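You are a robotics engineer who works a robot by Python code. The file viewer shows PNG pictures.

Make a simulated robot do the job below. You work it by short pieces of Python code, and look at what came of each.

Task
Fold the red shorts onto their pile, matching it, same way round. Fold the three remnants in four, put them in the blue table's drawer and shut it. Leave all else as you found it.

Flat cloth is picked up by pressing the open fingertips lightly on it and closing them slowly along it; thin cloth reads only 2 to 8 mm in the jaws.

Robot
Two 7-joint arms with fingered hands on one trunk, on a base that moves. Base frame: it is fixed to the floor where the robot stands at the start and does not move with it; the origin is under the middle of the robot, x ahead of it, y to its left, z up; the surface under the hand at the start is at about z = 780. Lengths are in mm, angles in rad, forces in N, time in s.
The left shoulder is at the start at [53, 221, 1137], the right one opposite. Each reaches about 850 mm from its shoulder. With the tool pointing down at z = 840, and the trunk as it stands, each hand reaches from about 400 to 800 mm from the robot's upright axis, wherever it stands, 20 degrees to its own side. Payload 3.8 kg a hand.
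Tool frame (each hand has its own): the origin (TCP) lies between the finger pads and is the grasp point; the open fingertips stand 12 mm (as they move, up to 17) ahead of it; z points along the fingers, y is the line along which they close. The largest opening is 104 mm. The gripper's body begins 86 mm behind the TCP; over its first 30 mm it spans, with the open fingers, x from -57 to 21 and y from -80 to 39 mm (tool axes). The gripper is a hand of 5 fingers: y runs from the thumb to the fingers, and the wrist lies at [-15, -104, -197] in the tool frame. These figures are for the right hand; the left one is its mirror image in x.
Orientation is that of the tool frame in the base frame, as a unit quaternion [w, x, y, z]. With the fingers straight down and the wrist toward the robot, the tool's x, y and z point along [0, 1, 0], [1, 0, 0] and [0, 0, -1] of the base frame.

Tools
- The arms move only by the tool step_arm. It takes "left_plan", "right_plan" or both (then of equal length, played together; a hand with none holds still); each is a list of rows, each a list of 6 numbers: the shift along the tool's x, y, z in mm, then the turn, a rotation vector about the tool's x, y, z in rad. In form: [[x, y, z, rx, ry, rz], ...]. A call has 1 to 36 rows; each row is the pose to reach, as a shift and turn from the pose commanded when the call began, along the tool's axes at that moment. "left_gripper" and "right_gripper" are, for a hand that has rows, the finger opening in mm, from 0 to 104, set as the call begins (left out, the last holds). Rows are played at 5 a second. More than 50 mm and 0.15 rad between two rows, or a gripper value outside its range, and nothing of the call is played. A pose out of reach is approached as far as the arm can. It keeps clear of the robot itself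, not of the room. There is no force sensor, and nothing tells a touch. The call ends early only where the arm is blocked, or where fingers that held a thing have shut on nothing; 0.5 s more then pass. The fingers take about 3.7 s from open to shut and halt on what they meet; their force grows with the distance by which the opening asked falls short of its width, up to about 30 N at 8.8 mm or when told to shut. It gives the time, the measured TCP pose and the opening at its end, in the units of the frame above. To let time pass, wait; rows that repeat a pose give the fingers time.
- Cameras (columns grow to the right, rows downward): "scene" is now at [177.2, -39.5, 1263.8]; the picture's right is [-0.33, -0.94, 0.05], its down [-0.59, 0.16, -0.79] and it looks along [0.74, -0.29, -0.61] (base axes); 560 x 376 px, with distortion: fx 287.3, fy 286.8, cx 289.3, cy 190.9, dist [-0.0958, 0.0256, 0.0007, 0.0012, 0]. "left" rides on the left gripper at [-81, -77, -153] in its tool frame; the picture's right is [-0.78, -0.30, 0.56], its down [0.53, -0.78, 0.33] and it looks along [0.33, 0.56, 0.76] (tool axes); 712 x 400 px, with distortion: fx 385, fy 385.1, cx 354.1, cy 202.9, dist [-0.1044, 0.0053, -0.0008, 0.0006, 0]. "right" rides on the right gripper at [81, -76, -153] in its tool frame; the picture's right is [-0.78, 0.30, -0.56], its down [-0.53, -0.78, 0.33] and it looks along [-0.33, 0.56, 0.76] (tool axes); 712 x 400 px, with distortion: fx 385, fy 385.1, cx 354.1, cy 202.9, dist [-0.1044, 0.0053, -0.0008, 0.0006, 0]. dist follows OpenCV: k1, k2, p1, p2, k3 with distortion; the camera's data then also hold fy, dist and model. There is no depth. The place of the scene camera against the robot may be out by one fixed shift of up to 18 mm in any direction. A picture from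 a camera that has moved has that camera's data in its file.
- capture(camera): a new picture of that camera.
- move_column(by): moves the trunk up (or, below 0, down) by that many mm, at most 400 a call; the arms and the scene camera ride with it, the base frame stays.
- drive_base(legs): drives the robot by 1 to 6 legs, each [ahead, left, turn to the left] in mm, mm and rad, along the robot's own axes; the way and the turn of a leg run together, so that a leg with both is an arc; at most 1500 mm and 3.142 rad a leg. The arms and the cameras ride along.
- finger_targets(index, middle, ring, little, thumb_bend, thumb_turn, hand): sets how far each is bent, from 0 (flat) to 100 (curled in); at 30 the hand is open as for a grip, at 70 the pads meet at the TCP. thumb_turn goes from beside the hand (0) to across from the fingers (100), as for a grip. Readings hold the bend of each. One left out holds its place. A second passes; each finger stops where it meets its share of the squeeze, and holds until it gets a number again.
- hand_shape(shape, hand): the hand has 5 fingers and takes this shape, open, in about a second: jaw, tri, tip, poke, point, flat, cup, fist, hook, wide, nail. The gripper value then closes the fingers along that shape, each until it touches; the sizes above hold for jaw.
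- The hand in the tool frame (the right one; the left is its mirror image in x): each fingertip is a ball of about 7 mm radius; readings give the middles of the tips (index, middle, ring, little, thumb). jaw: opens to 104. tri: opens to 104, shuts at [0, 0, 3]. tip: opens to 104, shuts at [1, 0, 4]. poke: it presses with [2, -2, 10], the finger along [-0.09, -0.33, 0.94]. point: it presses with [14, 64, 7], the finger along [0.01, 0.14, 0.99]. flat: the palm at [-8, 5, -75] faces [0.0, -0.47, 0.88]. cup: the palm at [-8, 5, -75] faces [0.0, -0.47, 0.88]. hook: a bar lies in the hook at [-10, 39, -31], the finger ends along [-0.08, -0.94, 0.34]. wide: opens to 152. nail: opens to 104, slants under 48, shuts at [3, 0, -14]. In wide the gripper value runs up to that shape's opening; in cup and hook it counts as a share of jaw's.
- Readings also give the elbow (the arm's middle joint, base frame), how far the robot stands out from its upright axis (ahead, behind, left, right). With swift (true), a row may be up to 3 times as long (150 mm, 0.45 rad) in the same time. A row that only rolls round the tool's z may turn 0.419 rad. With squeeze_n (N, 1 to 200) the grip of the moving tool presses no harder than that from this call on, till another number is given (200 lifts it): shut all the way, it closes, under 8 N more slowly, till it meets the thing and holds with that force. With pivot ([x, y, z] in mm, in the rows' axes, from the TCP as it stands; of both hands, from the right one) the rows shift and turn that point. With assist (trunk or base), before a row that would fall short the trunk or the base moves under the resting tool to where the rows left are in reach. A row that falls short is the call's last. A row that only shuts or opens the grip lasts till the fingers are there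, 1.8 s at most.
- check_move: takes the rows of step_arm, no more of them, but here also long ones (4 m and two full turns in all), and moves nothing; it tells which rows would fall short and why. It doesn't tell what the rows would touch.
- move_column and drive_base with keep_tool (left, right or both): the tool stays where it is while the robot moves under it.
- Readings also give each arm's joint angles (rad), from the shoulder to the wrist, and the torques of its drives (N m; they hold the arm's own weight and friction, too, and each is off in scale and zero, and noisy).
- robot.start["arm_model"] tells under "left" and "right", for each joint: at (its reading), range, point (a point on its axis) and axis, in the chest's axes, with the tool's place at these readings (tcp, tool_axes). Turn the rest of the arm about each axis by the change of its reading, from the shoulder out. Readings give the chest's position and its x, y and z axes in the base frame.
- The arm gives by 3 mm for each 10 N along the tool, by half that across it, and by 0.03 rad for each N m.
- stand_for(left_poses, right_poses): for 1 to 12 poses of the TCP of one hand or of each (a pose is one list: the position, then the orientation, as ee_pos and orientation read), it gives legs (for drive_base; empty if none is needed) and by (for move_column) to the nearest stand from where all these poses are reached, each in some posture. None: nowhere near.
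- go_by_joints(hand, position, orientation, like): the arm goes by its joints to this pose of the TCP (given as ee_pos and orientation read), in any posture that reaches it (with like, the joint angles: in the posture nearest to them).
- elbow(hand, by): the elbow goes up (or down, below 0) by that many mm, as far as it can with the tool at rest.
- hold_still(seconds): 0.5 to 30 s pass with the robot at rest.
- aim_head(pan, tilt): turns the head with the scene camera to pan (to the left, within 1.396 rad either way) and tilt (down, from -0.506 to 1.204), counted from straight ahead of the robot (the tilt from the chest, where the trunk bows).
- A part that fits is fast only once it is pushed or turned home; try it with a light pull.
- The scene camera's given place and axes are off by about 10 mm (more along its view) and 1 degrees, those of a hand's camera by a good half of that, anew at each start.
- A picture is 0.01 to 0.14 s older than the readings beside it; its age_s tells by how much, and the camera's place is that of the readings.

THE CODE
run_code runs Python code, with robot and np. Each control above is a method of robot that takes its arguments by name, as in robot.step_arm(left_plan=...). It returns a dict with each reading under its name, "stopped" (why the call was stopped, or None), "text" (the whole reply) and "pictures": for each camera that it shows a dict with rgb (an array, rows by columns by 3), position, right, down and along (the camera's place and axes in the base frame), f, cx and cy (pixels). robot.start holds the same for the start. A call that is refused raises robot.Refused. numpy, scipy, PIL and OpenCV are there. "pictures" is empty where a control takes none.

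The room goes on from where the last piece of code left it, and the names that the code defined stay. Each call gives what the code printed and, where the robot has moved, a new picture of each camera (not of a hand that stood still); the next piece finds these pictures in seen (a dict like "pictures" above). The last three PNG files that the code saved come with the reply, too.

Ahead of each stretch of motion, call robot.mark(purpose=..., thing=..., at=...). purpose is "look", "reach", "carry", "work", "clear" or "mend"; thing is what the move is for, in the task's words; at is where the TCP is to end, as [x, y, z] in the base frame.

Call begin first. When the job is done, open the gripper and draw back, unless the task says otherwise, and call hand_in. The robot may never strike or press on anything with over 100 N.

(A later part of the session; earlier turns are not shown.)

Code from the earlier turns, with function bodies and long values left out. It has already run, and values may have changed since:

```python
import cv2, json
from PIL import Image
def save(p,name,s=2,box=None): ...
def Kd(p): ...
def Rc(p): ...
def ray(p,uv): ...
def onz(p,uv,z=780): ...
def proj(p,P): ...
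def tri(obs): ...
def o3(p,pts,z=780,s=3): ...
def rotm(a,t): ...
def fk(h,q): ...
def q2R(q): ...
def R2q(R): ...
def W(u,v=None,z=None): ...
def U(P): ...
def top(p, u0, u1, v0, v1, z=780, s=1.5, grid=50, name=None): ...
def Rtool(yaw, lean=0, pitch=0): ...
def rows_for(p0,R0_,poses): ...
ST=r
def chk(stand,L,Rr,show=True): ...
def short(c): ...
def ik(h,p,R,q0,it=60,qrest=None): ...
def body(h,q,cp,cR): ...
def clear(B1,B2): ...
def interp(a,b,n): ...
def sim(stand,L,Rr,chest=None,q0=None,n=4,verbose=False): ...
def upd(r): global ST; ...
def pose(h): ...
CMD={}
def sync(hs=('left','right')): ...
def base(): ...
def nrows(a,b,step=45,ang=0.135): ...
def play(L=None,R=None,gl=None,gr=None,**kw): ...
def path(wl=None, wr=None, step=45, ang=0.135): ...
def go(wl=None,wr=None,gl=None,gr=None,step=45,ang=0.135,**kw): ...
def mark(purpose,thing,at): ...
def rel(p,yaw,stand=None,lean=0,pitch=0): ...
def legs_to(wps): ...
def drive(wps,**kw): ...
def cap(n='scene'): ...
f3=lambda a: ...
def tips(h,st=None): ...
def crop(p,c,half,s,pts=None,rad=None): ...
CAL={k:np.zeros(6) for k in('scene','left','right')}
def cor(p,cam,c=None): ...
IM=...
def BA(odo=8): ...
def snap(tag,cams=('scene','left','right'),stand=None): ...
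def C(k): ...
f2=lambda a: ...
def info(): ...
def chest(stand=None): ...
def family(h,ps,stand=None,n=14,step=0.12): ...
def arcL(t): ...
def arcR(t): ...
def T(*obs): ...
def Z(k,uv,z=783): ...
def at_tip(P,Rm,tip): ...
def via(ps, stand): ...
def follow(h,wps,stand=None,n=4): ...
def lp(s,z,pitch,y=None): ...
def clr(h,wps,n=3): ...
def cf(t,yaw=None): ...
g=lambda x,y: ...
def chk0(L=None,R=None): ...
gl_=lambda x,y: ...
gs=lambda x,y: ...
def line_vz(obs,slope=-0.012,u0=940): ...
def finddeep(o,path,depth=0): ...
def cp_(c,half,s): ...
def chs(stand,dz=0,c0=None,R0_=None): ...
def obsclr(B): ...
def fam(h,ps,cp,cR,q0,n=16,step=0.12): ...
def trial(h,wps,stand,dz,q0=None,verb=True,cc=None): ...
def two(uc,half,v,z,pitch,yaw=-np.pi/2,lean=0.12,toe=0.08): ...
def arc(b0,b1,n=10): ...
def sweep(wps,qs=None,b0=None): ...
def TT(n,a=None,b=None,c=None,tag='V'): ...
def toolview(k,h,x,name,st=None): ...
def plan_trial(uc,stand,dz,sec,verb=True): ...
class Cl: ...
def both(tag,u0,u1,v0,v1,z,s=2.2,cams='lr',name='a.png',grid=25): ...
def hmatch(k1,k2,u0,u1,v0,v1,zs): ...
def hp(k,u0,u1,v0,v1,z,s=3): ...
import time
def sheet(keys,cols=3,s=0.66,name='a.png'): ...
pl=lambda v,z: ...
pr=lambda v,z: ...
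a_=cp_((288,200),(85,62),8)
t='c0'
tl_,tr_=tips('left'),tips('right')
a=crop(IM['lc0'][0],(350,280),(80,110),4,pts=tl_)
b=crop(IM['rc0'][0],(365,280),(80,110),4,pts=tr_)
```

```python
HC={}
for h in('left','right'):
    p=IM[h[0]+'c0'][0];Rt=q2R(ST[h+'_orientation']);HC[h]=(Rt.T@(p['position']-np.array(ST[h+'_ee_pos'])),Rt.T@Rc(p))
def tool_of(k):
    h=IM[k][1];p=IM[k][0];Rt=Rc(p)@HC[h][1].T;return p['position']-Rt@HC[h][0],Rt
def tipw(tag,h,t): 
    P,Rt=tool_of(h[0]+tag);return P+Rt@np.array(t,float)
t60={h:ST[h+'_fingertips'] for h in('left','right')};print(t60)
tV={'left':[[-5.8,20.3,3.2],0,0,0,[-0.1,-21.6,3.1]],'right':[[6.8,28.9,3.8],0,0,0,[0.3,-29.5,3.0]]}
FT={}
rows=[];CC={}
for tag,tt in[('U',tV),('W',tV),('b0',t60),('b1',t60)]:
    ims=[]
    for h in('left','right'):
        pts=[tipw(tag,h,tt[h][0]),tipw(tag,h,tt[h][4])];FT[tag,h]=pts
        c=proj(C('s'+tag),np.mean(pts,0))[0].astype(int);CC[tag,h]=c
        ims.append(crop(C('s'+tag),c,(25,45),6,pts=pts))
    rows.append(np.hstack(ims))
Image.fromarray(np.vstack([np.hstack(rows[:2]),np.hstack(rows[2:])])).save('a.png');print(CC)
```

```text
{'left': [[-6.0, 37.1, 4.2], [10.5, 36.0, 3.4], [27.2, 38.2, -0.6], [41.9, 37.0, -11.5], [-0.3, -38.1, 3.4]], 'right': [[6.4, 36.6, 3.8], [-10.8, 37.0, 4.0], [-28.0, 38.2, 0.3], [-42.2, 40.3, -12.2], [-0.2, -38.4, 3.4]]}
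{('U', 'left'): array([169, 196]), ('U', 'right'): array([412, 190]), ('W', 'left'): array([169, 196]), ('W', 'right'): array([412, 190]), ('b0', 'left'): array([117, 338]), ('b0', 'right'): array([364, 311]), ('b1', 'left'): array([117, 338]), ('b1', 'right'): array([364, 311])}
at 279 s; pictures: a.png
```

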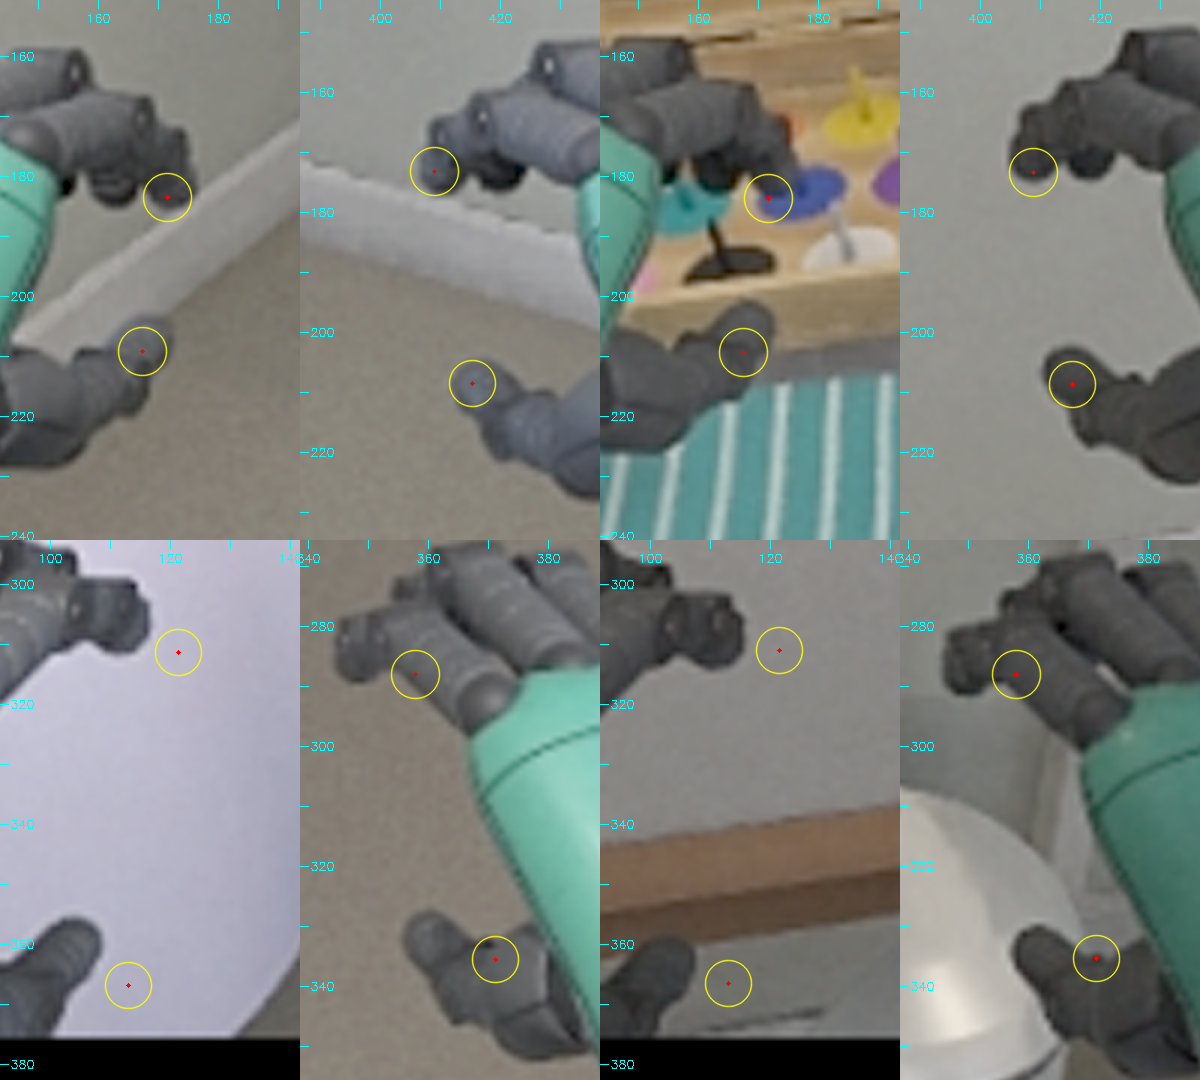

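```python
from scipy.optimize import least_squares
known=[]  # (key, uv, world point, sigma px)
pk={('U','left'):[(172,186),(150,338)],('U','right'):[(136,174),(176,382)],('W','left'):[(172,175),(151,323)],('W','right'):[(131,160),(168,370)],
('b0','left'):[(124,90),(78,400)],('b0','right'):[(58,120),(128,395)],('b1','left'):[(120,103),(72,420)],('b1','right'):[(67,134),(138,410)]}
for (tag,h),ps in pk.items():
    f=cp_(CC[tag,h],(25,45),6)
    for p_,P_ in zip(ps,FT[tag,h]): known.append(('s'+tag,f(*p_),P_,1.2))
f=cp_((150,205),(40,50),8);known+=[('sc0',f(478,220),tl_[0],1.2),('sc0',f(438,583),tl_[4],1.2)]
f=cp_((420,205),(40,50),8);known+=[('sc0',f(160,243),tr_[0],1.2),('sc0',f(205,603),tr_[4],1.2)]
f=cp_((350,280),(80,110),4);known+=[('lc0',f(*p_),tl_[i],1.5) for i,p_ in[(0,(315,131)),(1,(219,194)),(2,(106,244)),(4,(483,688))]]
f=cp_((365,280),(80,110),4);known+=[('rc0',f(*p_),tr_[i],1.5) for i,p_ in[(0,(282,178)),(1,(379,242)),(2,(487,287)),(4,(132,719))]]
stat=[]
def add(tag,fs,a=None,b=None,c=None,z=None,extra=()):
    stat.append(([(k+tag,f(*x)) for k,f,x in zip('srl',fs,(a,b,c)) if x is not None]+list(extra),z))
fs=(cp_((295,185),(130,75),5),cp_((180,250),(180,150),3),cp_((536,260),(176,125),4))
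add('V',fs,(319,118),(148,72),(392,458),781.5);add('V',fs,(642,211),(385,321),(948,226),781.5);add('V',fs,(391,456),None,(859,681),781.5);add('V',fs,(46,312),None,(128,843),781.5)
add('V',fs,(708,228),(444,372),(1064,167),781.5);add('V',fs,(469,482),None,(1037,625),781.5)
add('V',fs,(1125,351),(824,736),None,781.5,[('sW',(227,209.3)),('lW',(551,343)),('la9',(321.5,44))]);add('V',fs,(1201,372),(905,800),None,781.5,[('sW',(244,206)),('lW',(590,313)),('lY',(327.7,272.8)),('la9',(362,7.5))])
add('V',fs,(313,57),(195,24),(341,392));add('V',fs,(1078,253),(828,598))
stat+=[([('sW',(253,302.3)),('la9',(632,284))],781.5),([('sW',(229.8,307.7)),('la9',(543.5,352.5))],781.5),([('sW',(344.5,192.7)),('rW',(163.5,310.5)),('rY',(378,277))],781.5),
([('rX',(210,46)),('lX',(428,77)),('sW',(281.3,170)),('rW',(64,183.5)),('lW',(613,199))],None),([('rX',(298,106)),('lX',(519,12)),('sW',(304,167)),('rW',(117,213)),('lW',(656,165))],None)]
fs=(cp_((288,200),(85,62),8),cp_((135,250),(135,150),4),cp_((577,205),(135,110),5))
add('c0',fs,(1067,333),(783,628));add('c0',fs,(1240,252),(985,748));add('c0',fs,(682,243),(470,404),(833,515));add('c0',fs,(45,260),None,(60,1017));add('c0',fs,(212,305),None,(295,862));add('c0',fs,(845,365),(510,505),(1190,375))
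fs=(cp_((268,65),(110,55),6),cp_((190,150),(140,100),4),cp_((470,180),(140,100),4))
add('U',fs,(417,20),(572,90),(213,335));add('U',fs,(1067,403),(887,628),(930,157),781.5);add('U',fs,(650,444),(492,392),(570,423),781.5);add('U',fs,(932,502),(722,588),(882,258),781.5)
CAL_old=dict(CAL);cor_old=cor
def cam_x(k,x):
    p,cn=IM[k][0],IM[k][1];i={'scene':0,'left':6,'right':12}[cn];q=cor_old(p,cn,x[i:i+6])
    if cn=='scene': q['position']=q['position']+x[18:21]
    return q
X0=[tri([(C(k),uv) for k,uv in o])[0] for o,z in stat]
sig=np.r_[[8]*3,[0.015]*3,[5]*3,[0.008]*3,[5]*3,[0.008]*3,[10]*3]
def res(x):
    cams={};g=lambda k:cams.setdefault(k,cam_x(k,x)) if k not in cams else cams[k]
    r=[x[:21]/sig]
    for k,uv,P_,s in known: r.append((proj(g(k),P_)[0]-uv)/s)
    for j,(o,z) in enumerate(stat):
        P_=x[21+3*j:24+3*j]
        for k,uv in o: r.append((proj(g(k),P_)[0]-uv)/(0.7 if k[0]=='s' else 1.5+600/np.linalg.norm(P_-g(k)['position'])))
        if z: r.append([(P_[2]-z)/1.5])
    return np.concatenate(r)
x0=np.r_[CAL['scene'],CAL['left'],CAL['right'],0,0,0,np.ravel(X0)]
sol=least_squares(res,x0,loss='soft_l1',x_scale=np.r_[sig,[5]*(3*len(stat))]);np.set_printoptions(precision=4,suppress=True)
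print(sol.x[:21].reshape(-1,3));r_=res(sol.x);print(np.sqrt(np.mean(res(x0)[21:]**2)),np.sqrt(np.mean(r_[21:]**2)));np.set_printoptions(precision=2)
print(r_[21:21+2*len(known)].round(1));print([np.round(U(sol.x[21+3*j:24+3*j])[2]) for j in range(len(stat))])
```

```text
[[ 0.6588  5.8977  0.2925]
 [ 0.0002  0.0046  0.0151]
 [-1.5402  6.293   5.6222]
 [ 0.0033 -0.0026  0.0012]
 [ 2.6517 -0.9074 -3.3287]
 [ 0.0036  0.0037  0.0009]
 [ 7.3855  3.6942 -8.6998]]
2.882076567973229 0.47044228585211717
[ 0.1  0.4 -0.4  0.6  0.2 -0.5 -0.2  0.1  0.6  0.2 -0.   0.8 -0.5 -0.2 -0.5 -0.1  0.7 -1.3 -0.4  1.1 -0.8 -0.3  0.1  0.7  0.5 -1.2 -0.3  0.6 -0.7 -0.6  0.1
  0.6  0.1 -1.9  0.3 -0.  -0.1 -0.1  0.8  0.8  0.6 -0.8  0.6  0.5  0.5 -0.9 -1.   1.9  0.1 -0.5 -0.3 -0.7 -0.3 -0.4  0.7  1.8]
[np.float64(781.0), np.float64(781.0), np.float64(781.0), np.float64(781.0), np.float64(781.0), np.float64(781.0), np.float64(781.0), np.float64(781.0), np.float64(809.0), np.float64(815.0), np.float64(782.0), np.float64(782.0), np.float64(781.0), np.float64(818.0), np.float64(819.0), np.float64(818.0), np.float64(787.0), np.float64(800.0), np.float64(792.0), np.float64(823.0), np.float64(818.0), np.float64(989.0), np.float64(782.0), np.float64(782.0), np.float64(781.0)]
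at 279 s; pictures: none, as the robot has not moved
```

```python
XC=sol.x[:21].copy()
def C(k): return cam_x(k,XC)
a_=cp_((288,200),(85,62),8);b_=cp_((135,250),(135,150),4);c_=cp_((577,205),(135,110),5)
TT('red P1',(487,625),None,(1005,912),t)
TT('red P3',(960,938),(62,1062),None,t)
TT('red arch1',(715,580),(175,512),(1322,562),t)
TT('red arch2',(845,365),(510,505),(1190,375),t)
TT('red tip',(1067,333),(783,628),None,t)
TT('red P6',(1270,487),(897,890),None,t)
TT('yel cornerR',(1240,252),(985,748),None,t)
TT('yel cornerL',(565,305),(305,398),(765,672),t)
TT('blue cornerR',(682,243),(470,404),(833,515),t)
TT('blue cornerL',(45,260),None,(60,1017),t)
TT('blue cornerF',(212,305),None,(295,862),t)
TT('blue cornerB',(425,65),(377,212),None,t)
for n,p_ in[('A',(597,720)),('B',(805,865))]: print(n,Z('sc0',a_(*p_),792))
print('table corner',T(('sc0',(401.5,201)),('rc0',(303,372))),Z('sc0',(291.5,137),779.5),Z('sc0',(30,256),779.5))
im=top(C('sc0'),1000,1420,1030,1560,z=790,s=2.2,grid=25,name='a.png')
```

```text
red P1 [1074.3 1230.5  800.7] [1.5, 1.5]
red P3 [1105.  1079.3  778.4] [0.5, 0.5]
red arch1 [1123.7 1187.6  816.4] [2.3, 4.3, 5.3]
red arch2 [1209.4 1228.3  818.2] [1.3, 3.9, 3.2]
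red tip [1271.7 1193.3  818.5] [0.3, 0.3]
red P6 [1287.4 1123.5  792.1] [0.4, 0.4]
yel cornerR [1382.3 1207.4  787.5] [0.1, 0.1]
yel cornerL [1198.4 1340.5  781.7] [4.6, 4.7, 4.0]
blue cornerR [1234.6 1325.5  800.2] [1.7, 2.5, 2.4]
blue cornerL [1075.4 1476.8  791.6] [0.4, 0.4]
blue cornerF [1084.6 1377.2  822.5] [0.1, 0.1]
blue cornerB [1246.3 1487.3  793.1] [0.3, 0.3]
A [[1078.5 1187.7  792. ]]
B [[1085.2 1114.9  792. ]]
table corner (array([1350.4, 1052.9,  791.9]), [0.4, 0.4]) [[1377.3 1470.   779.5]] [[ 637.8 1486.   779.5]]
at 279 s; pictures: a.png
```

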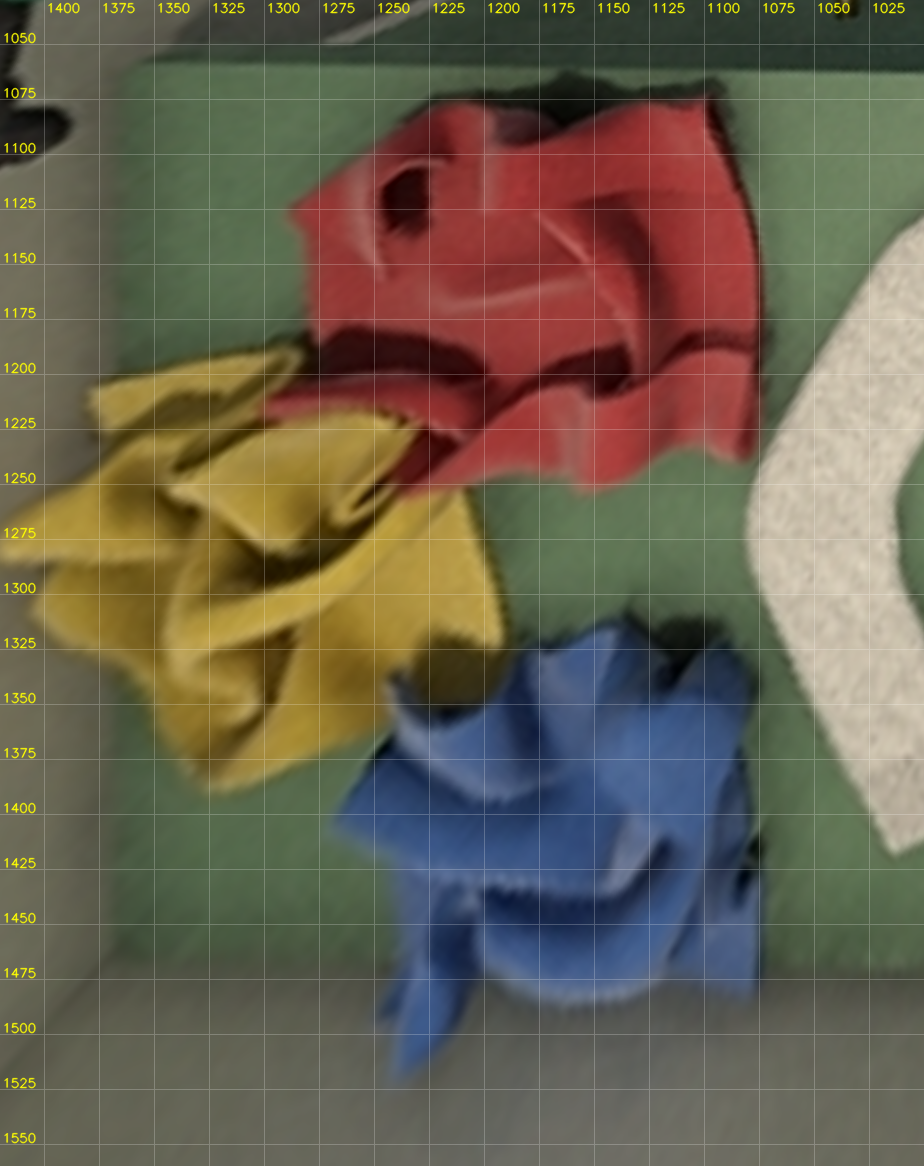

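```python
WALL=1378
Ra=Rtool(0.9,0,-0.35)
wl=[([1035,1320,900],Ra)]
L,_=path(wl,None,step=45);c=chk0(L);print(c);follow('left',wl);assert c=='OK'
mark('reach','blue remnant',wl[-1][0])
r=play(L,gl=45);snap('c1')
save(IM['lc1'][0],'a.png',2)
```

```text
OK
[1035. 1320.  900.] e 0 elbow [ 643. 1081.  915.] wrist [ 920. 1199. 1049.] [ 0.75  0.23 -0.43  1.63 -0.01 -1.19  0.51]
left at [1036.2 1319.8  899.9] err [ 1.2 -0.2 -0.1] rot 0.009 gap 44.8 elbow [ 652. 1075.  912.]
at 281 s; pictures: scene, left, a.png
```

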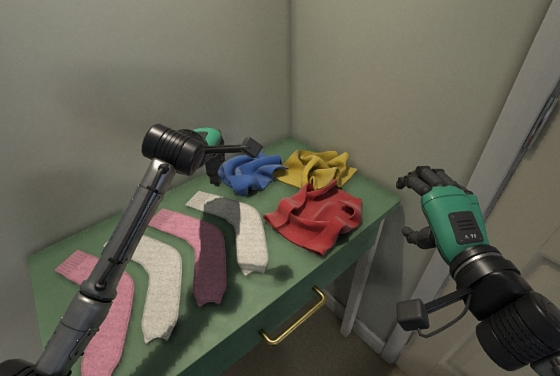

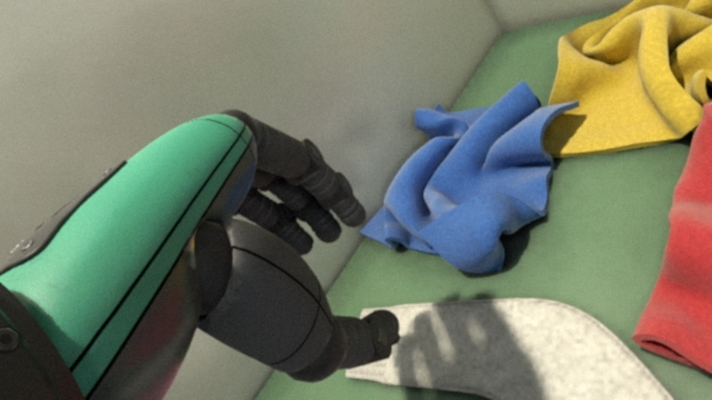

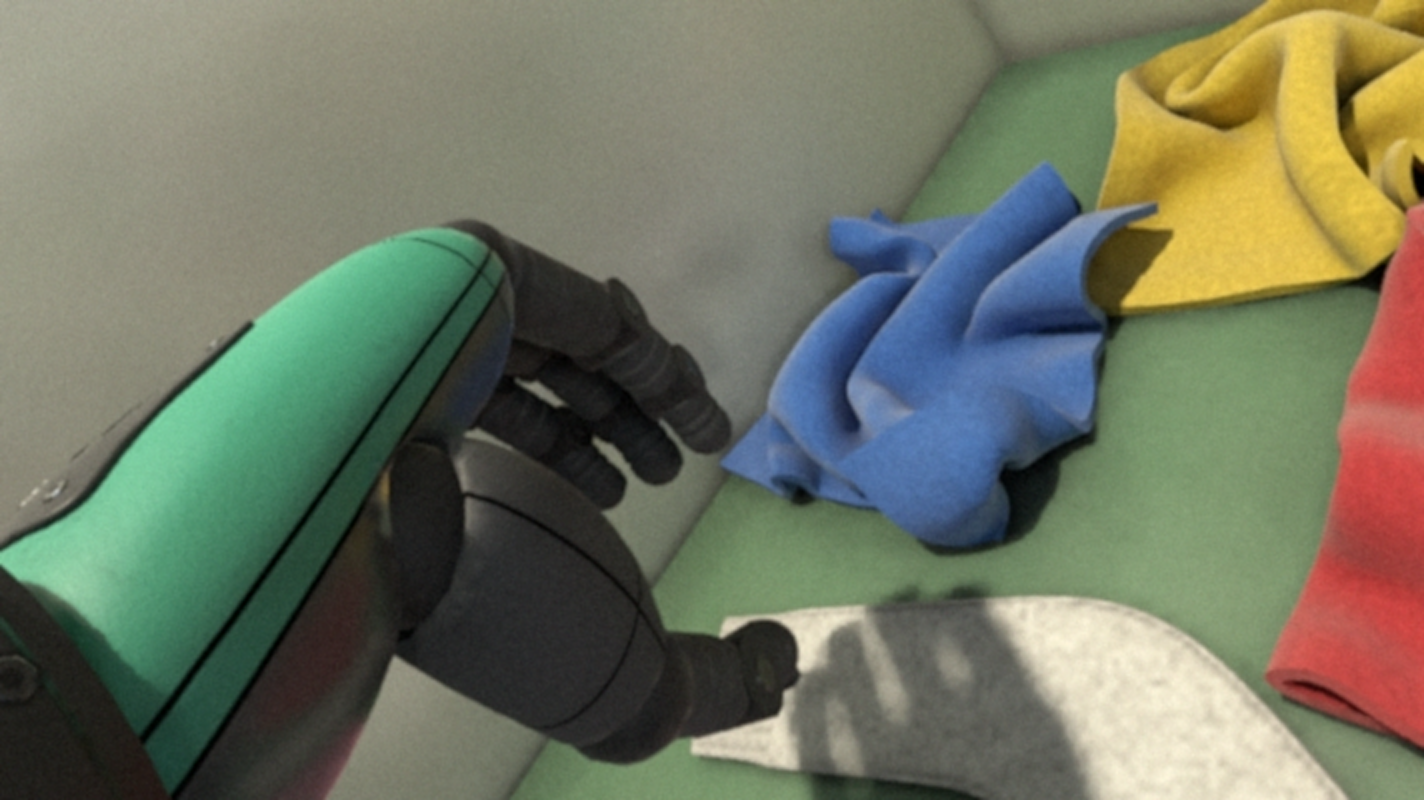

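```python
def enh(k,c,half,s,ch=2,pts=None,rad=2):
    p=C(k);q=dict(p);g=p['rgb'].astype(np.float32)
    x0,y0=int(c[0]-half[0]),int(c[1]-half[1]);sub=g[max(y0,0):y0+2*half[1],max(x0,0):x0+2*half[0]]
    l=np.log(g.mean(2)+8);l=cv2.bilateralFilter(l,5,0.08,1.5);d=l-cv2.GaussianBlur(l,(0,0),4)
    q['rgb']=np.clip(g*np.exp(1.6*d)[...,None],0,255).astype(np.uint8)
    return crop(q,c,half,s,pts=pts,rad=rad)
Image.fromarray(enh('lc1',(470,180),(120,105),5)).save('a.png')
Image.fromarray(enh('sc0',(248,170),(45,32),14)).save('b.png')
```

```text
at 281 s; pictures: a.png, b.png
```

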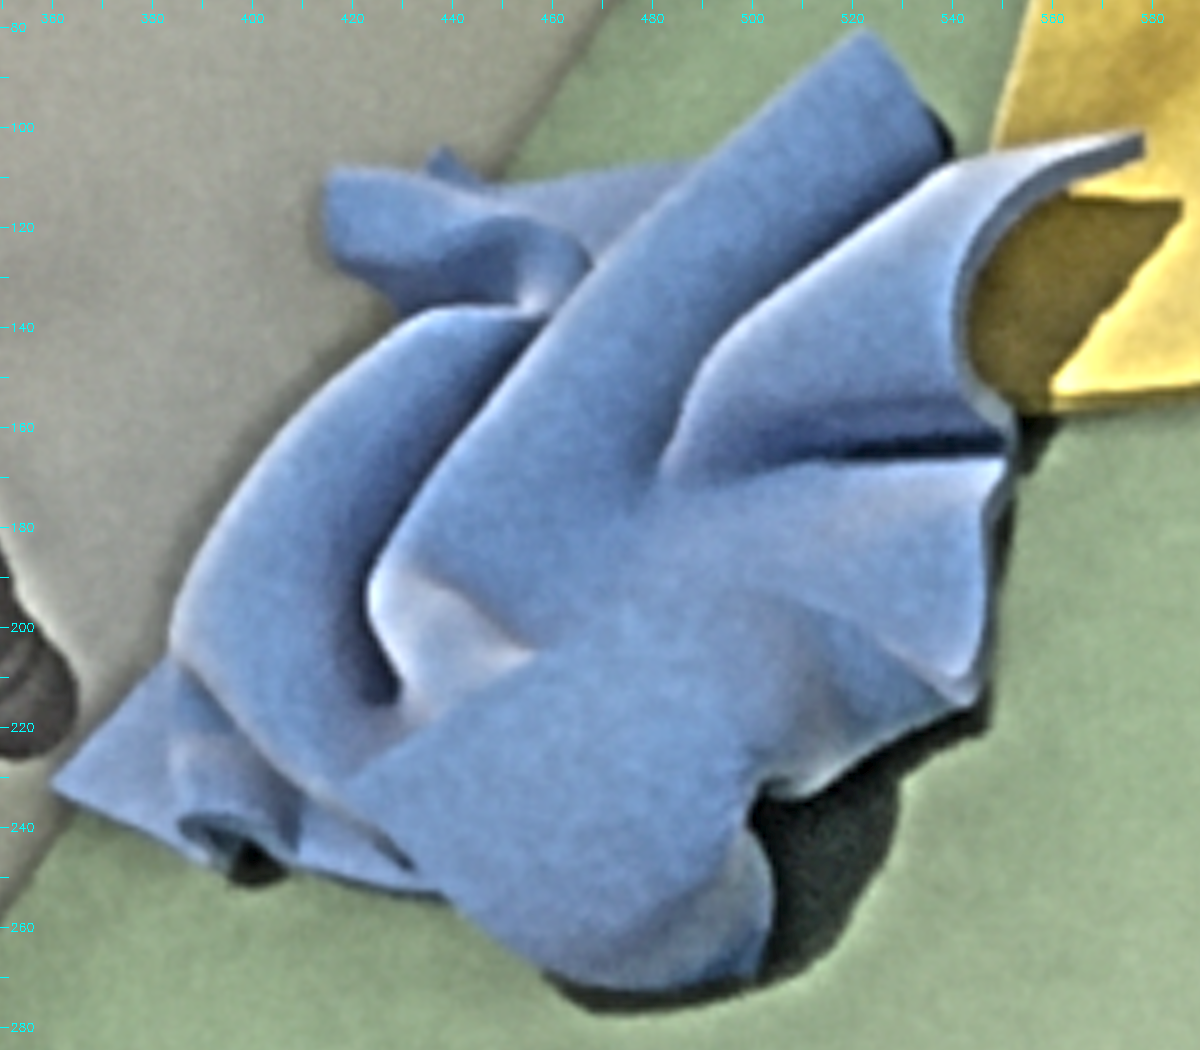

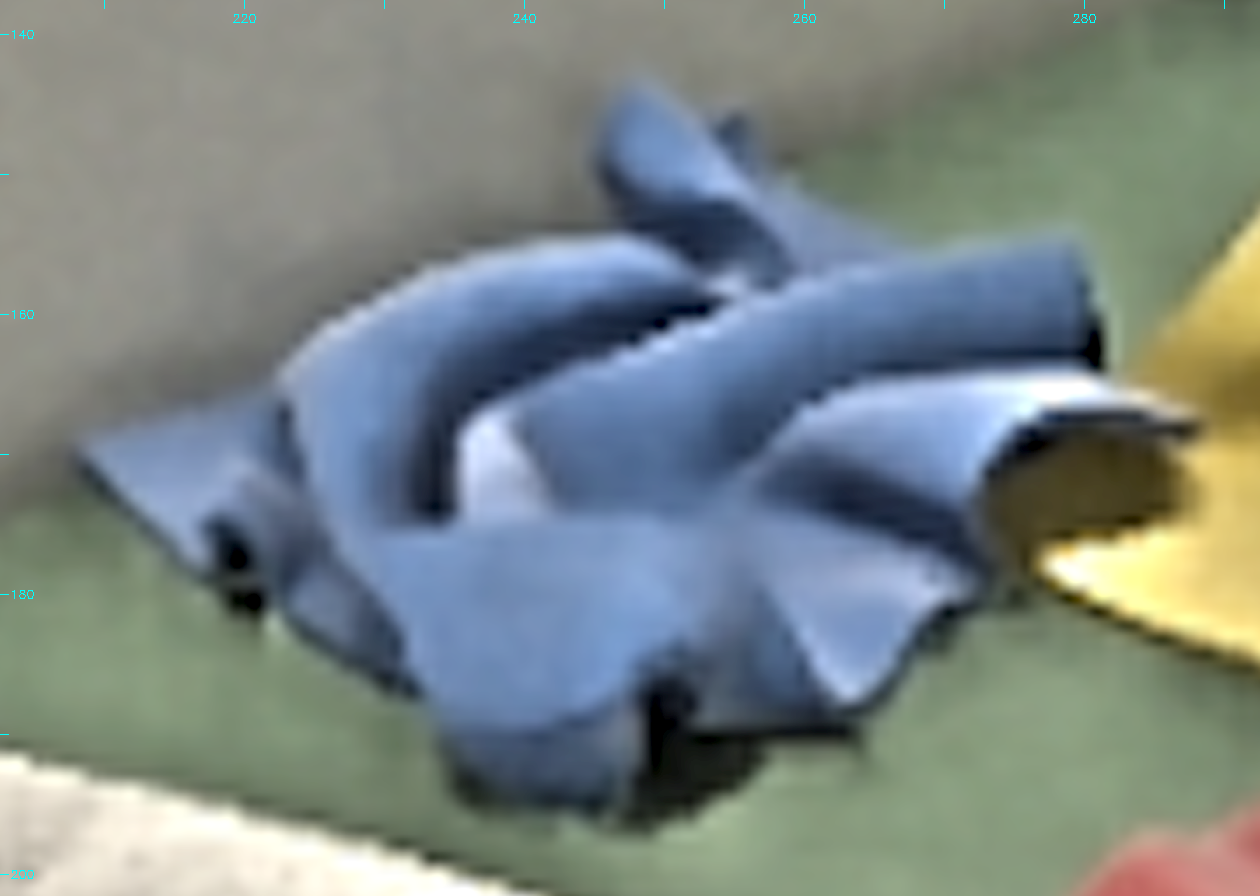

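```python
d_=cp_((470,180),(120,105),5);e_=cp_((248,170),(45,32),14)
print('R',T(('lc1',d_(1143,145)),('sc0',e_(1200,430)),('rc0',b_(470,404))))
print('arch edge top',T(('lc1',d_(1010,195)),('sc0',e_(1045,422)),('rc0',b_(355,303))))
print('arch foot',T(('lc1',d_(1010,425)),('sc0',e_(985,570)),('rc0',b_(295,390))))
print('ridge end',T(('lc1',d_(868,32)),('sc0',e_(1078,238)),('rc0',b_(490,300))))
print('yel corner',T(('lc1',d_(1035,410)),('sc0',e_(1020,568))))
sG=(745,765,0.97);sweep([sG])
Rp=Rtool(1.62,0,-0.5)
trial('right',[([1200,1240,900],Rp),([1220,1300,830],Rp),([1220,1330,810],Rp),([1200,1300,1000],Rtool(1.4,0,-0.8)),([1130,1220,1150],Rtool(1.2,0,-1.1))],sG,0,cc=chest(sG));
```

```text
R (array([1237.1, 1327.8,  797.6]), [2.1, 1.1, 1.1])
arch edge top (array([1196.5, 1325.2,  820. ]), [8.2, 0.5, 7.8])
arch foot (array([1195. , 1340.3,  778.8]), [2.8, 2.6, 0.6])
ridge end (array([1246.8, 1373. ,  816. ]), [2.8, 2.0, 1.2])
yel corner (array([1197.1, 1334.4,  782. ]), [1.5, 1.5])
(745, 765, 0.97) wall,pole,post,table(axis),lampfoot(axis),lowest [ 144. 2632. 1023.    0. 2737.  840.]
  right [1200. 1240.  900.] e 0 elbow [1232.  726. 1041.] wall,pole [  74. 2835.] worst [  60. 2835.] [ 1.19  0.86 -1.2   1.63  1.1  -0.41  0.15]
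  right [1220. 1300.  830.] e 0 elbow [1204.  795. 1020.] wall,pole [  76. 2835.] worst [  76. 2835.] [ 1.21  0.6  -1.29  1.19  1.51 -0.27 -0.34]
  right [1220. 1330.  810.] e 0 elbow [1176.  831. 1005.] wall,pole [  76. 2835.] worst [  76. 2835.] [ 1.18  0.44 -1.2   0.95  1.69 -0.3  -0.64]
  right [1200. 1300. 1000.] e 0 elbow [1189.  768.  977.] wall,pole [ 117. 2835.] worst [  67. 2835.] [ 0.96  0.59 -0.76  1.66  0.36 -0.52  0.56]
  right [1130. 1220. 1150.] e 0 elbow [1154.  770.  937.] wall,pole [ 152. 2835.] worst [  59. 2835.] [ 0.79  0.46 -0.56  2.19 -0.17 -0.92  0.76]
at 281 s; pictures: none, as the robot has not moved
```

```python
mark('reach','blue remnant',[1218,1328,845])
r=drive([sG])
wr=[([1205,1250,900],Rp),([1218,1326,842],Rp)]
pl_=(np.array([940,1300,920.]),Rtool(0.8,0,-0.45));wl=[interp(CMD['left'],pl_,2)[0],pl_]
L,R=path(wl,wr,step=[45,30]);c=chk0(L,R);print(c,len(L));follow('right',wr);follow('left',wl);assert c=='OK'
r=play(L,R,gr=30);snap('c2')
Image.fromarray(enh('rc2',(330,280),(180,120),3.5 if False else 4)).save('a.png')
```

```text
base [745.78 764.78   0.97] stands out [730.0, 380.0, 340.0, 480.0]
OK 10
[1205. 1250.  900.] e 0 elbow [1232.  736. 1043.] wrist [1229. 1065. 1023.] [ 1.22  0.84 -1.22  1.58  1.14 -0.4   0.11]
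[1218. 1326.  842.] e 0 elbow [1194.  820. 1024.] wrist [1242. 1141.  965.] [ 1.25  0.51 -1.27  1.08  1.55 -0.3  -0.39]
[ 975. 1351.  910.] e 0 elbow [ 604. 1091.  889.] wrist [ 858. 1224. 1051.] [ 0.54  0.31 -0.36  1.94  0.06 -1.21  0.42]
[ 940. 1300.  920.] e 0 elbow [ 548. 1068.  879.] wrist [ 804. 1181. 1052.] [ 0.35  0.42 -0.31  2.21  0.16 -1.18  0.38]
left at [ 939.7 1299.3  920.3] err [-0.3 -0.7  0.3] rot 0.006 gap 45.0 elbow [ 548. 1067.  878.]
right at [1217.7 1326.2  842.3] err [-0.3  0.2  0.3] rot 0.005 gap 28.6 elbow [1191.  820. 1019.]
at 285 s; pictures: scene, right, left, a.png
```

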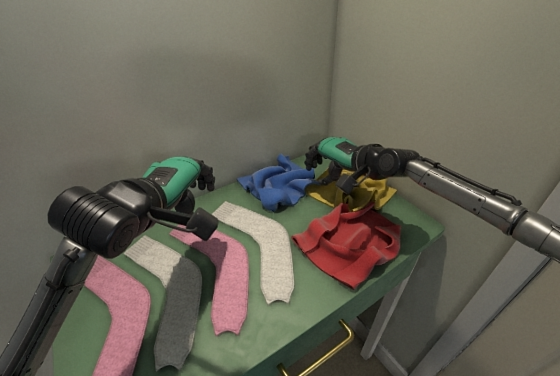

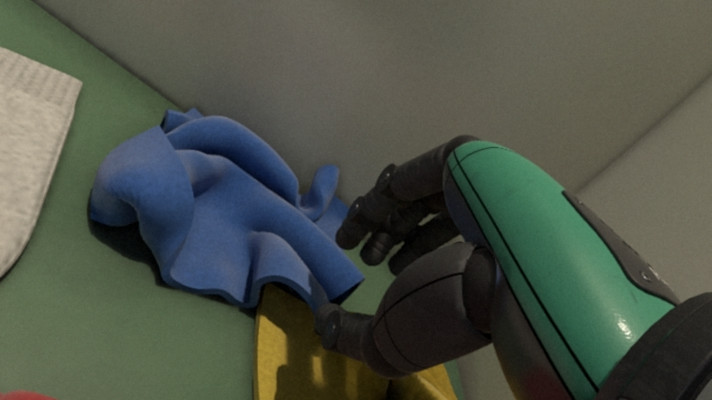

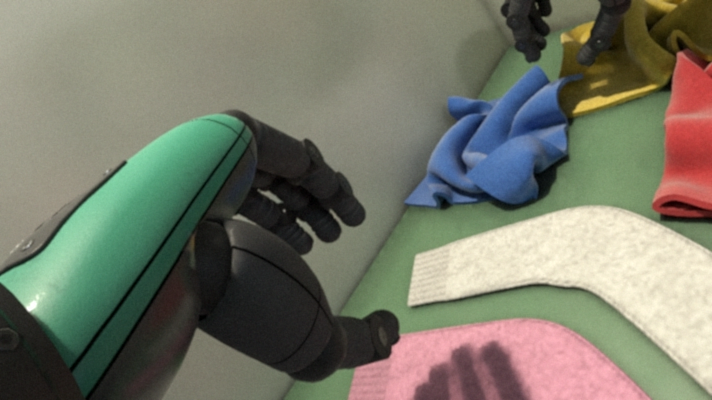

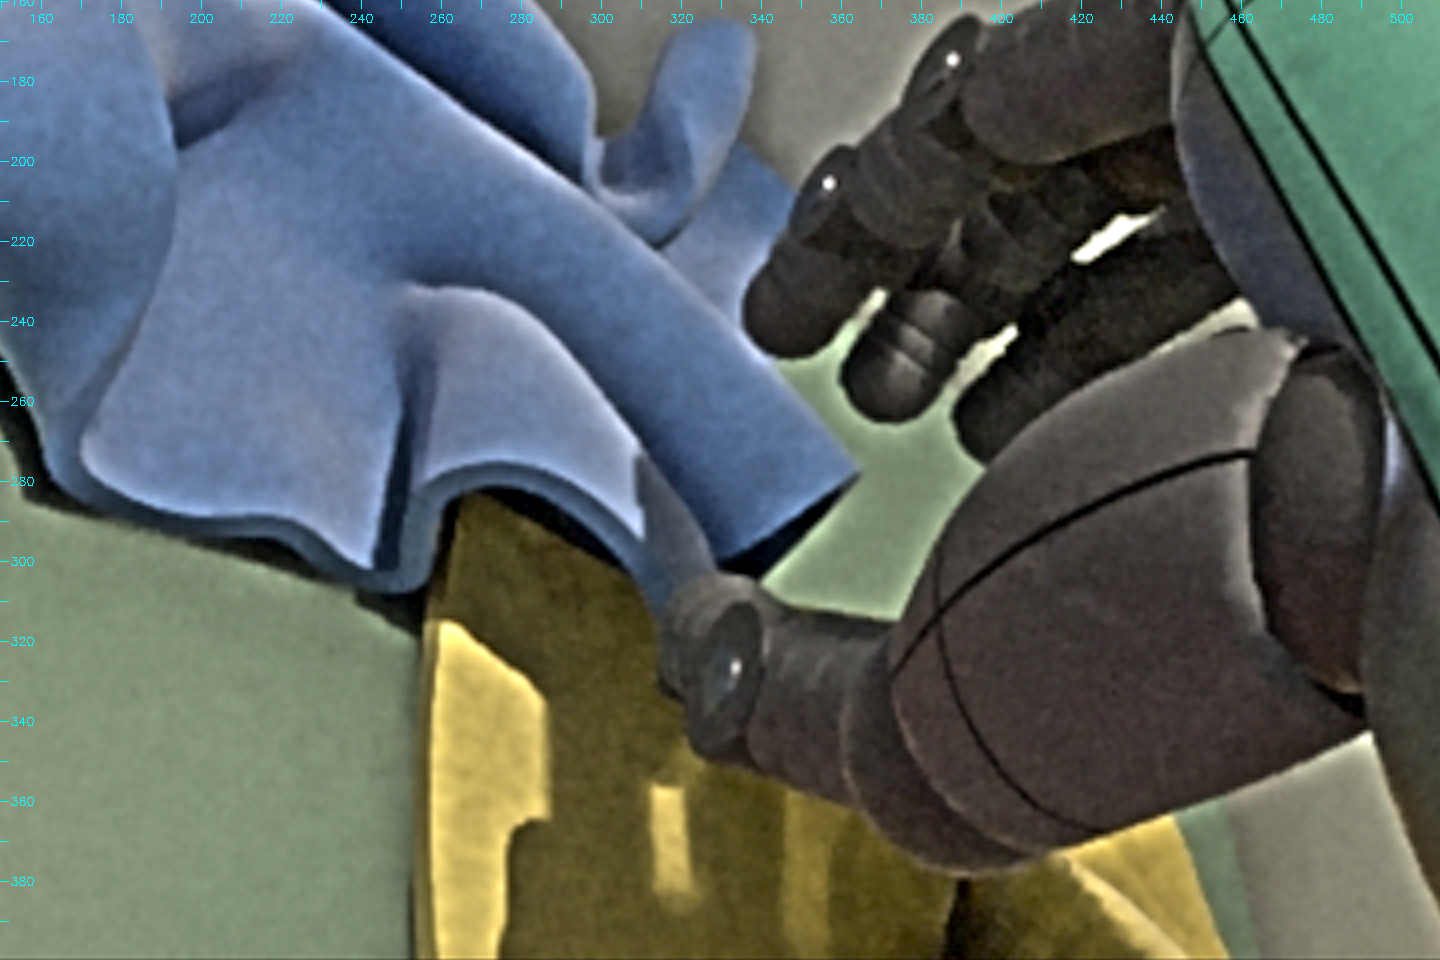

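```python
def curve3d(k1,pts1,k2,pts2):
    # for each pixel in view 1, the point on its ray that falls on the polyline of view 2
    p1,p2=C(k1),C(k2);P2=np.array(pts2,float);D=np.vstack([np.linspace(a,b,30) for a,b in zip(P2[:-1],P2[1:])]);out=[]
    for uv in pts1:
        r=ray(p1,uv)[0];ts=np.arange(80,900,0.5);X=p1['position']+ts[:,None]*r;q=proj(p2,X);d=np.linalg.norm(q[:,None]-D[None],axis=2).min(1);i=d.argmin();out.append(np.r_[U(X[i]),d[i]])
    return np.round(out,1)
print(curve3d('rc2',[(255,298),(260,281),(275,277.5),(295,286),(310,301)],'lc1',[d_(*x) for x in[(1010,425),(970,375),(958,320),(968,255),(1010,198),(1070,165),(1143,145)]]))
print(T(('rc2',(364,278)),('lc2',(538,65)),('lc1',d_(868,32))),T(('rc2',(255,319)),('lc1',d_(1012,425))))
print(U(tips('right')).round(1))
```

```text
[[1193.2 1336.1  788.9    0.1]
 [1187.6 1332.1  805.1    0.1]
 [1192.8 1333.8  811.1    0.1]
 [1206.3 1339.1  808.7    0.1]
 [1206.8 1313.   827.8    0.1]]
(array([1248.7, 1371. ,  817.9]), [0.8, 0.7, 1.1]) (array([1205.9, 1346. ,  766.5]), [2.0, 2.0])
[[1210.2 1346.9  849.5]
 [1228.1 1348.   849.5]
 [1244.8 1347.3  853.7]
 [1259.  1344.6  865.2]
 [1218.6 1309.   829.4]]
at 285 s; pictures: none, as the robot has not moved
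```

```python
mark('reach','blue remnant',[1215,1346,807])
R=[([1216,1329,828],Rp),([1215,1332,815],Rp),([1215,1336,807],Rp),([1215,1339,807],Rp)]
r=play(None,R)
R=[([1215,v_,807],Rp) for v_ in(1341,1343,1345,1346,1347,1347)]
t0=time.time();s0_=ST['time']
r=play(None,R,gr=0);print('wall',time.time()-t0,'sim',ST['time']-s0_);info();snap('c3')
Image.fromarray(enh('rc3',(330,280),(180,120),4)).save('a.png')
```

```text
right at [1213.8 1338.4  807.1] err [-1.2 -0.6  0.1] rot 0.005 gap 28.6 elbow [1168.  839. 1000.]
right at [1214.9 1346.4  807.6] err [-0.1 -0.6  0.6] rot 0.006 gap 0.0 elbow [1161.  848. 1001.]
wall 1.8990299701690674 sim 1.7999999999999545
left tq [9.82, 0.78, 4.37, 5.45, -0.55, 0.86, 0.03] bend [53.0, 53.0, 53.0, 53.0, 53.0, 100.0] tipz [921.8 922.6 926.  939.1 897.3]
right tq [17.38, 0.48, 5.65, 4.0, 0.22, 0.8, -0.03] bend [70.0, 71.0, 71.0, 71.0, 70.0, 100.0] tipz [800.  800.3 802.6 814.4 799.6]
at 287 s; pictures: scene, right, a.png
```

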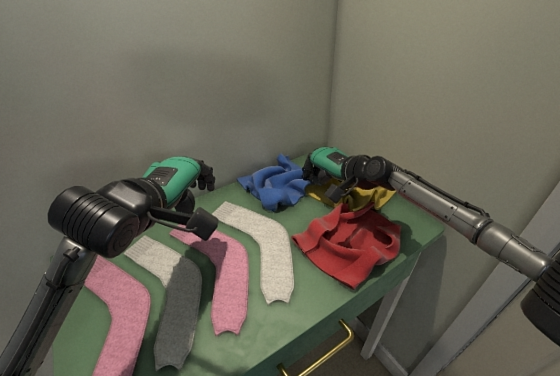

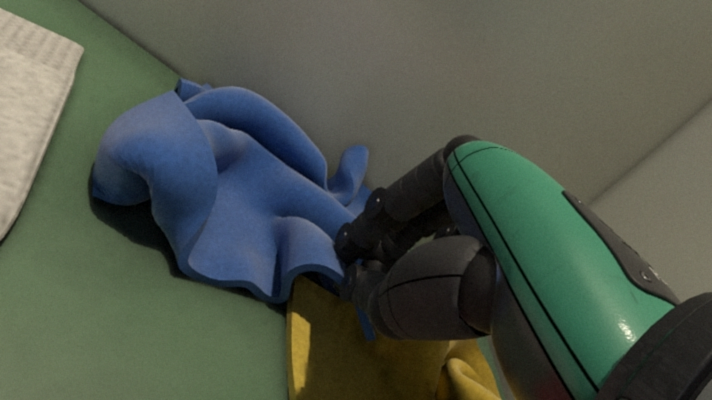

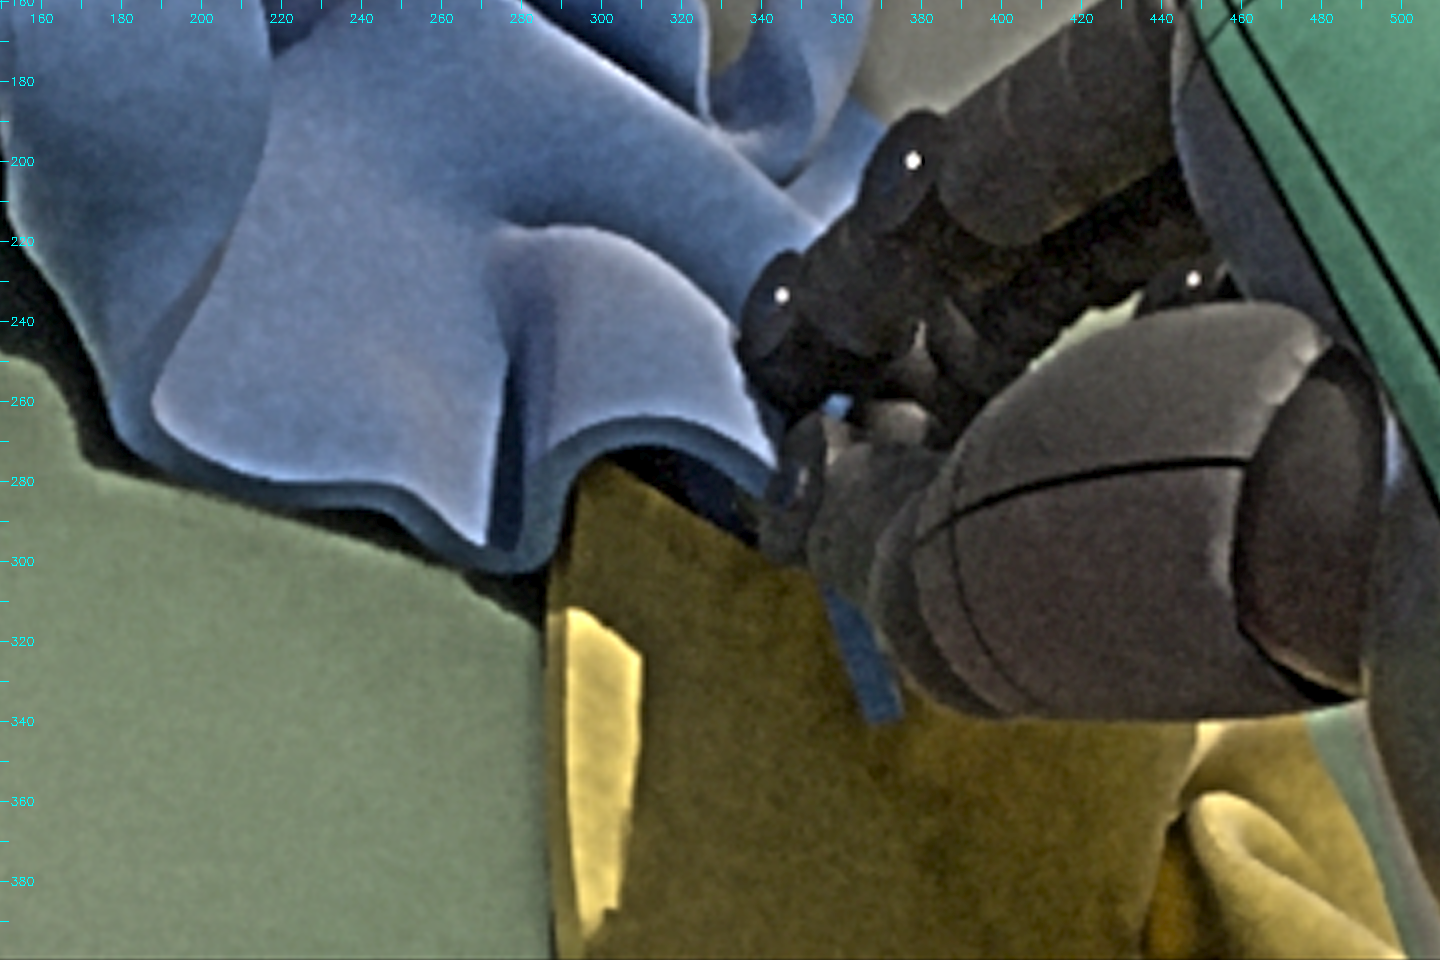

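```python
R=[([1215,1345,z_],Rp) for z_ in(815,828,847)]
mark('carry','blue remnant',R[-1][0])
t0=time.time();s0_=ST['time']
r=play(None,R);print('wall',time.time()-t0,'sim',ST['time']-s0_);info();snap('c4');print(ST['right_fingertips'])
```

```text
right at [1214.2 1344.8  847.2] err [-0.8 -0.2  0.2] rot 0.005 gap 0.0 elbow [1181.  839. 1022.]
wall 1.2594387531280518 sim 1.1000000000000227
left tq [10.29, 0.7, 4.75, 5.58, -0.46, 0.83, 0.05] bend [53.0, 53.0, 53.0, 53.0, 53.0, 100.0] tipz [921.3 922.  925.4 938.6 896.8]
right tq [18.45, 1.4, 6.17, 3.6, 0.03, 1.05, 0.05] bend [70.0, 71.0, 71.0, 71.0, 70.0, 100.0] tipz [839.6 839.1 842.1 853.9 836.3]
[[6.9, 6.2, 4.0], [-12.2, 4.3, 3.6], [-28.5, 4.3, 0.2], [-42.0, 6.4, -12.0], [-0.8, -3.7, 2.4]]
at 288 s; pictures: scene, right
```

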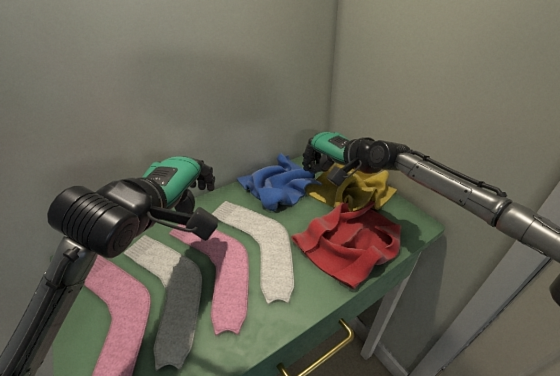

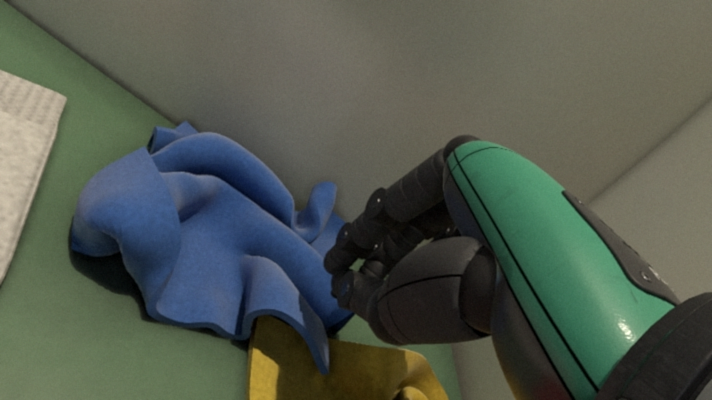

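```python
print('yel ridge',T(('lc1',(655,60)),('sc0',a_(822,290))),T(('sc0',a_(900,160)),('lc0',c_(1050,215))))
Rq=Rtool(1.5,0,-0.45)
wr=[([1262,1280,855],Rq),([1268,1272,802],Rq)]
_,R=path(None,wr,step=[40,18]);c=chk0(None,R);print(c);follow('right',wr);assert c=='OK'
mark('work','yellow crumpled piece',R[-1][0])
t0=time.time();s0_=ST['time']
r=play(None,R);print('wall',time.time()-t0,'sim',ST['time']-s0_);info();snap('c5')
a=crop(C('lc4'),(610,90),(100,90),3);b=crop(C('lc5'),(610,90),(100,90),3);Image.fromarray(np.hstack([a,b])).save('a.png')
```

```text
yel ridge (array([1240.6, 1266.1,  821.4]), [9.0, 9.0]) (array([1276.3, 1268.3,  840.8]), [1.9, 1.9])
OK
[1262. 1280.  855.] e 0 elbow [1218.  777. 1037.] wrist [1264. 1099.  987.] [ 1.27  0.69 -1.29  1.26  1.21 -0.35  0.04]
[1268. 1272.  802.] e 0 elbow [1211.  779. 1021.] wrist [1270. 1091.  934.] [ 1.21  0.66 -1.33  1.17  1.34 -0.24 -0.12]
right at [1267.8 1271.8  802.4] err [-0.2 -0.2  0.4] rot 0.002 gap 0.0 elbow [1209.  779. 1019.]
wall 2.0393967628479004 sim 1.8000000000000114
left tq [9.89, 0.69, 4.25, 5.53, -0.52, 0.89, 0.06] bend [53.0, 53.0, 53.0, 53.0, 53.0, 100.0] tipz [921.9 922.6 926.  939.2 897.4]
right tq [16.6, 3.35, 7.14, 2.96, -0.11, 0.97, 0.07] bend [70.0, 71.0, 71.0, 71.0, 70.0, 100.0] tipz [794.5 794.2 797.1 809.1 791.6]
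at 290 s; pictures: scene, right, a.png
```

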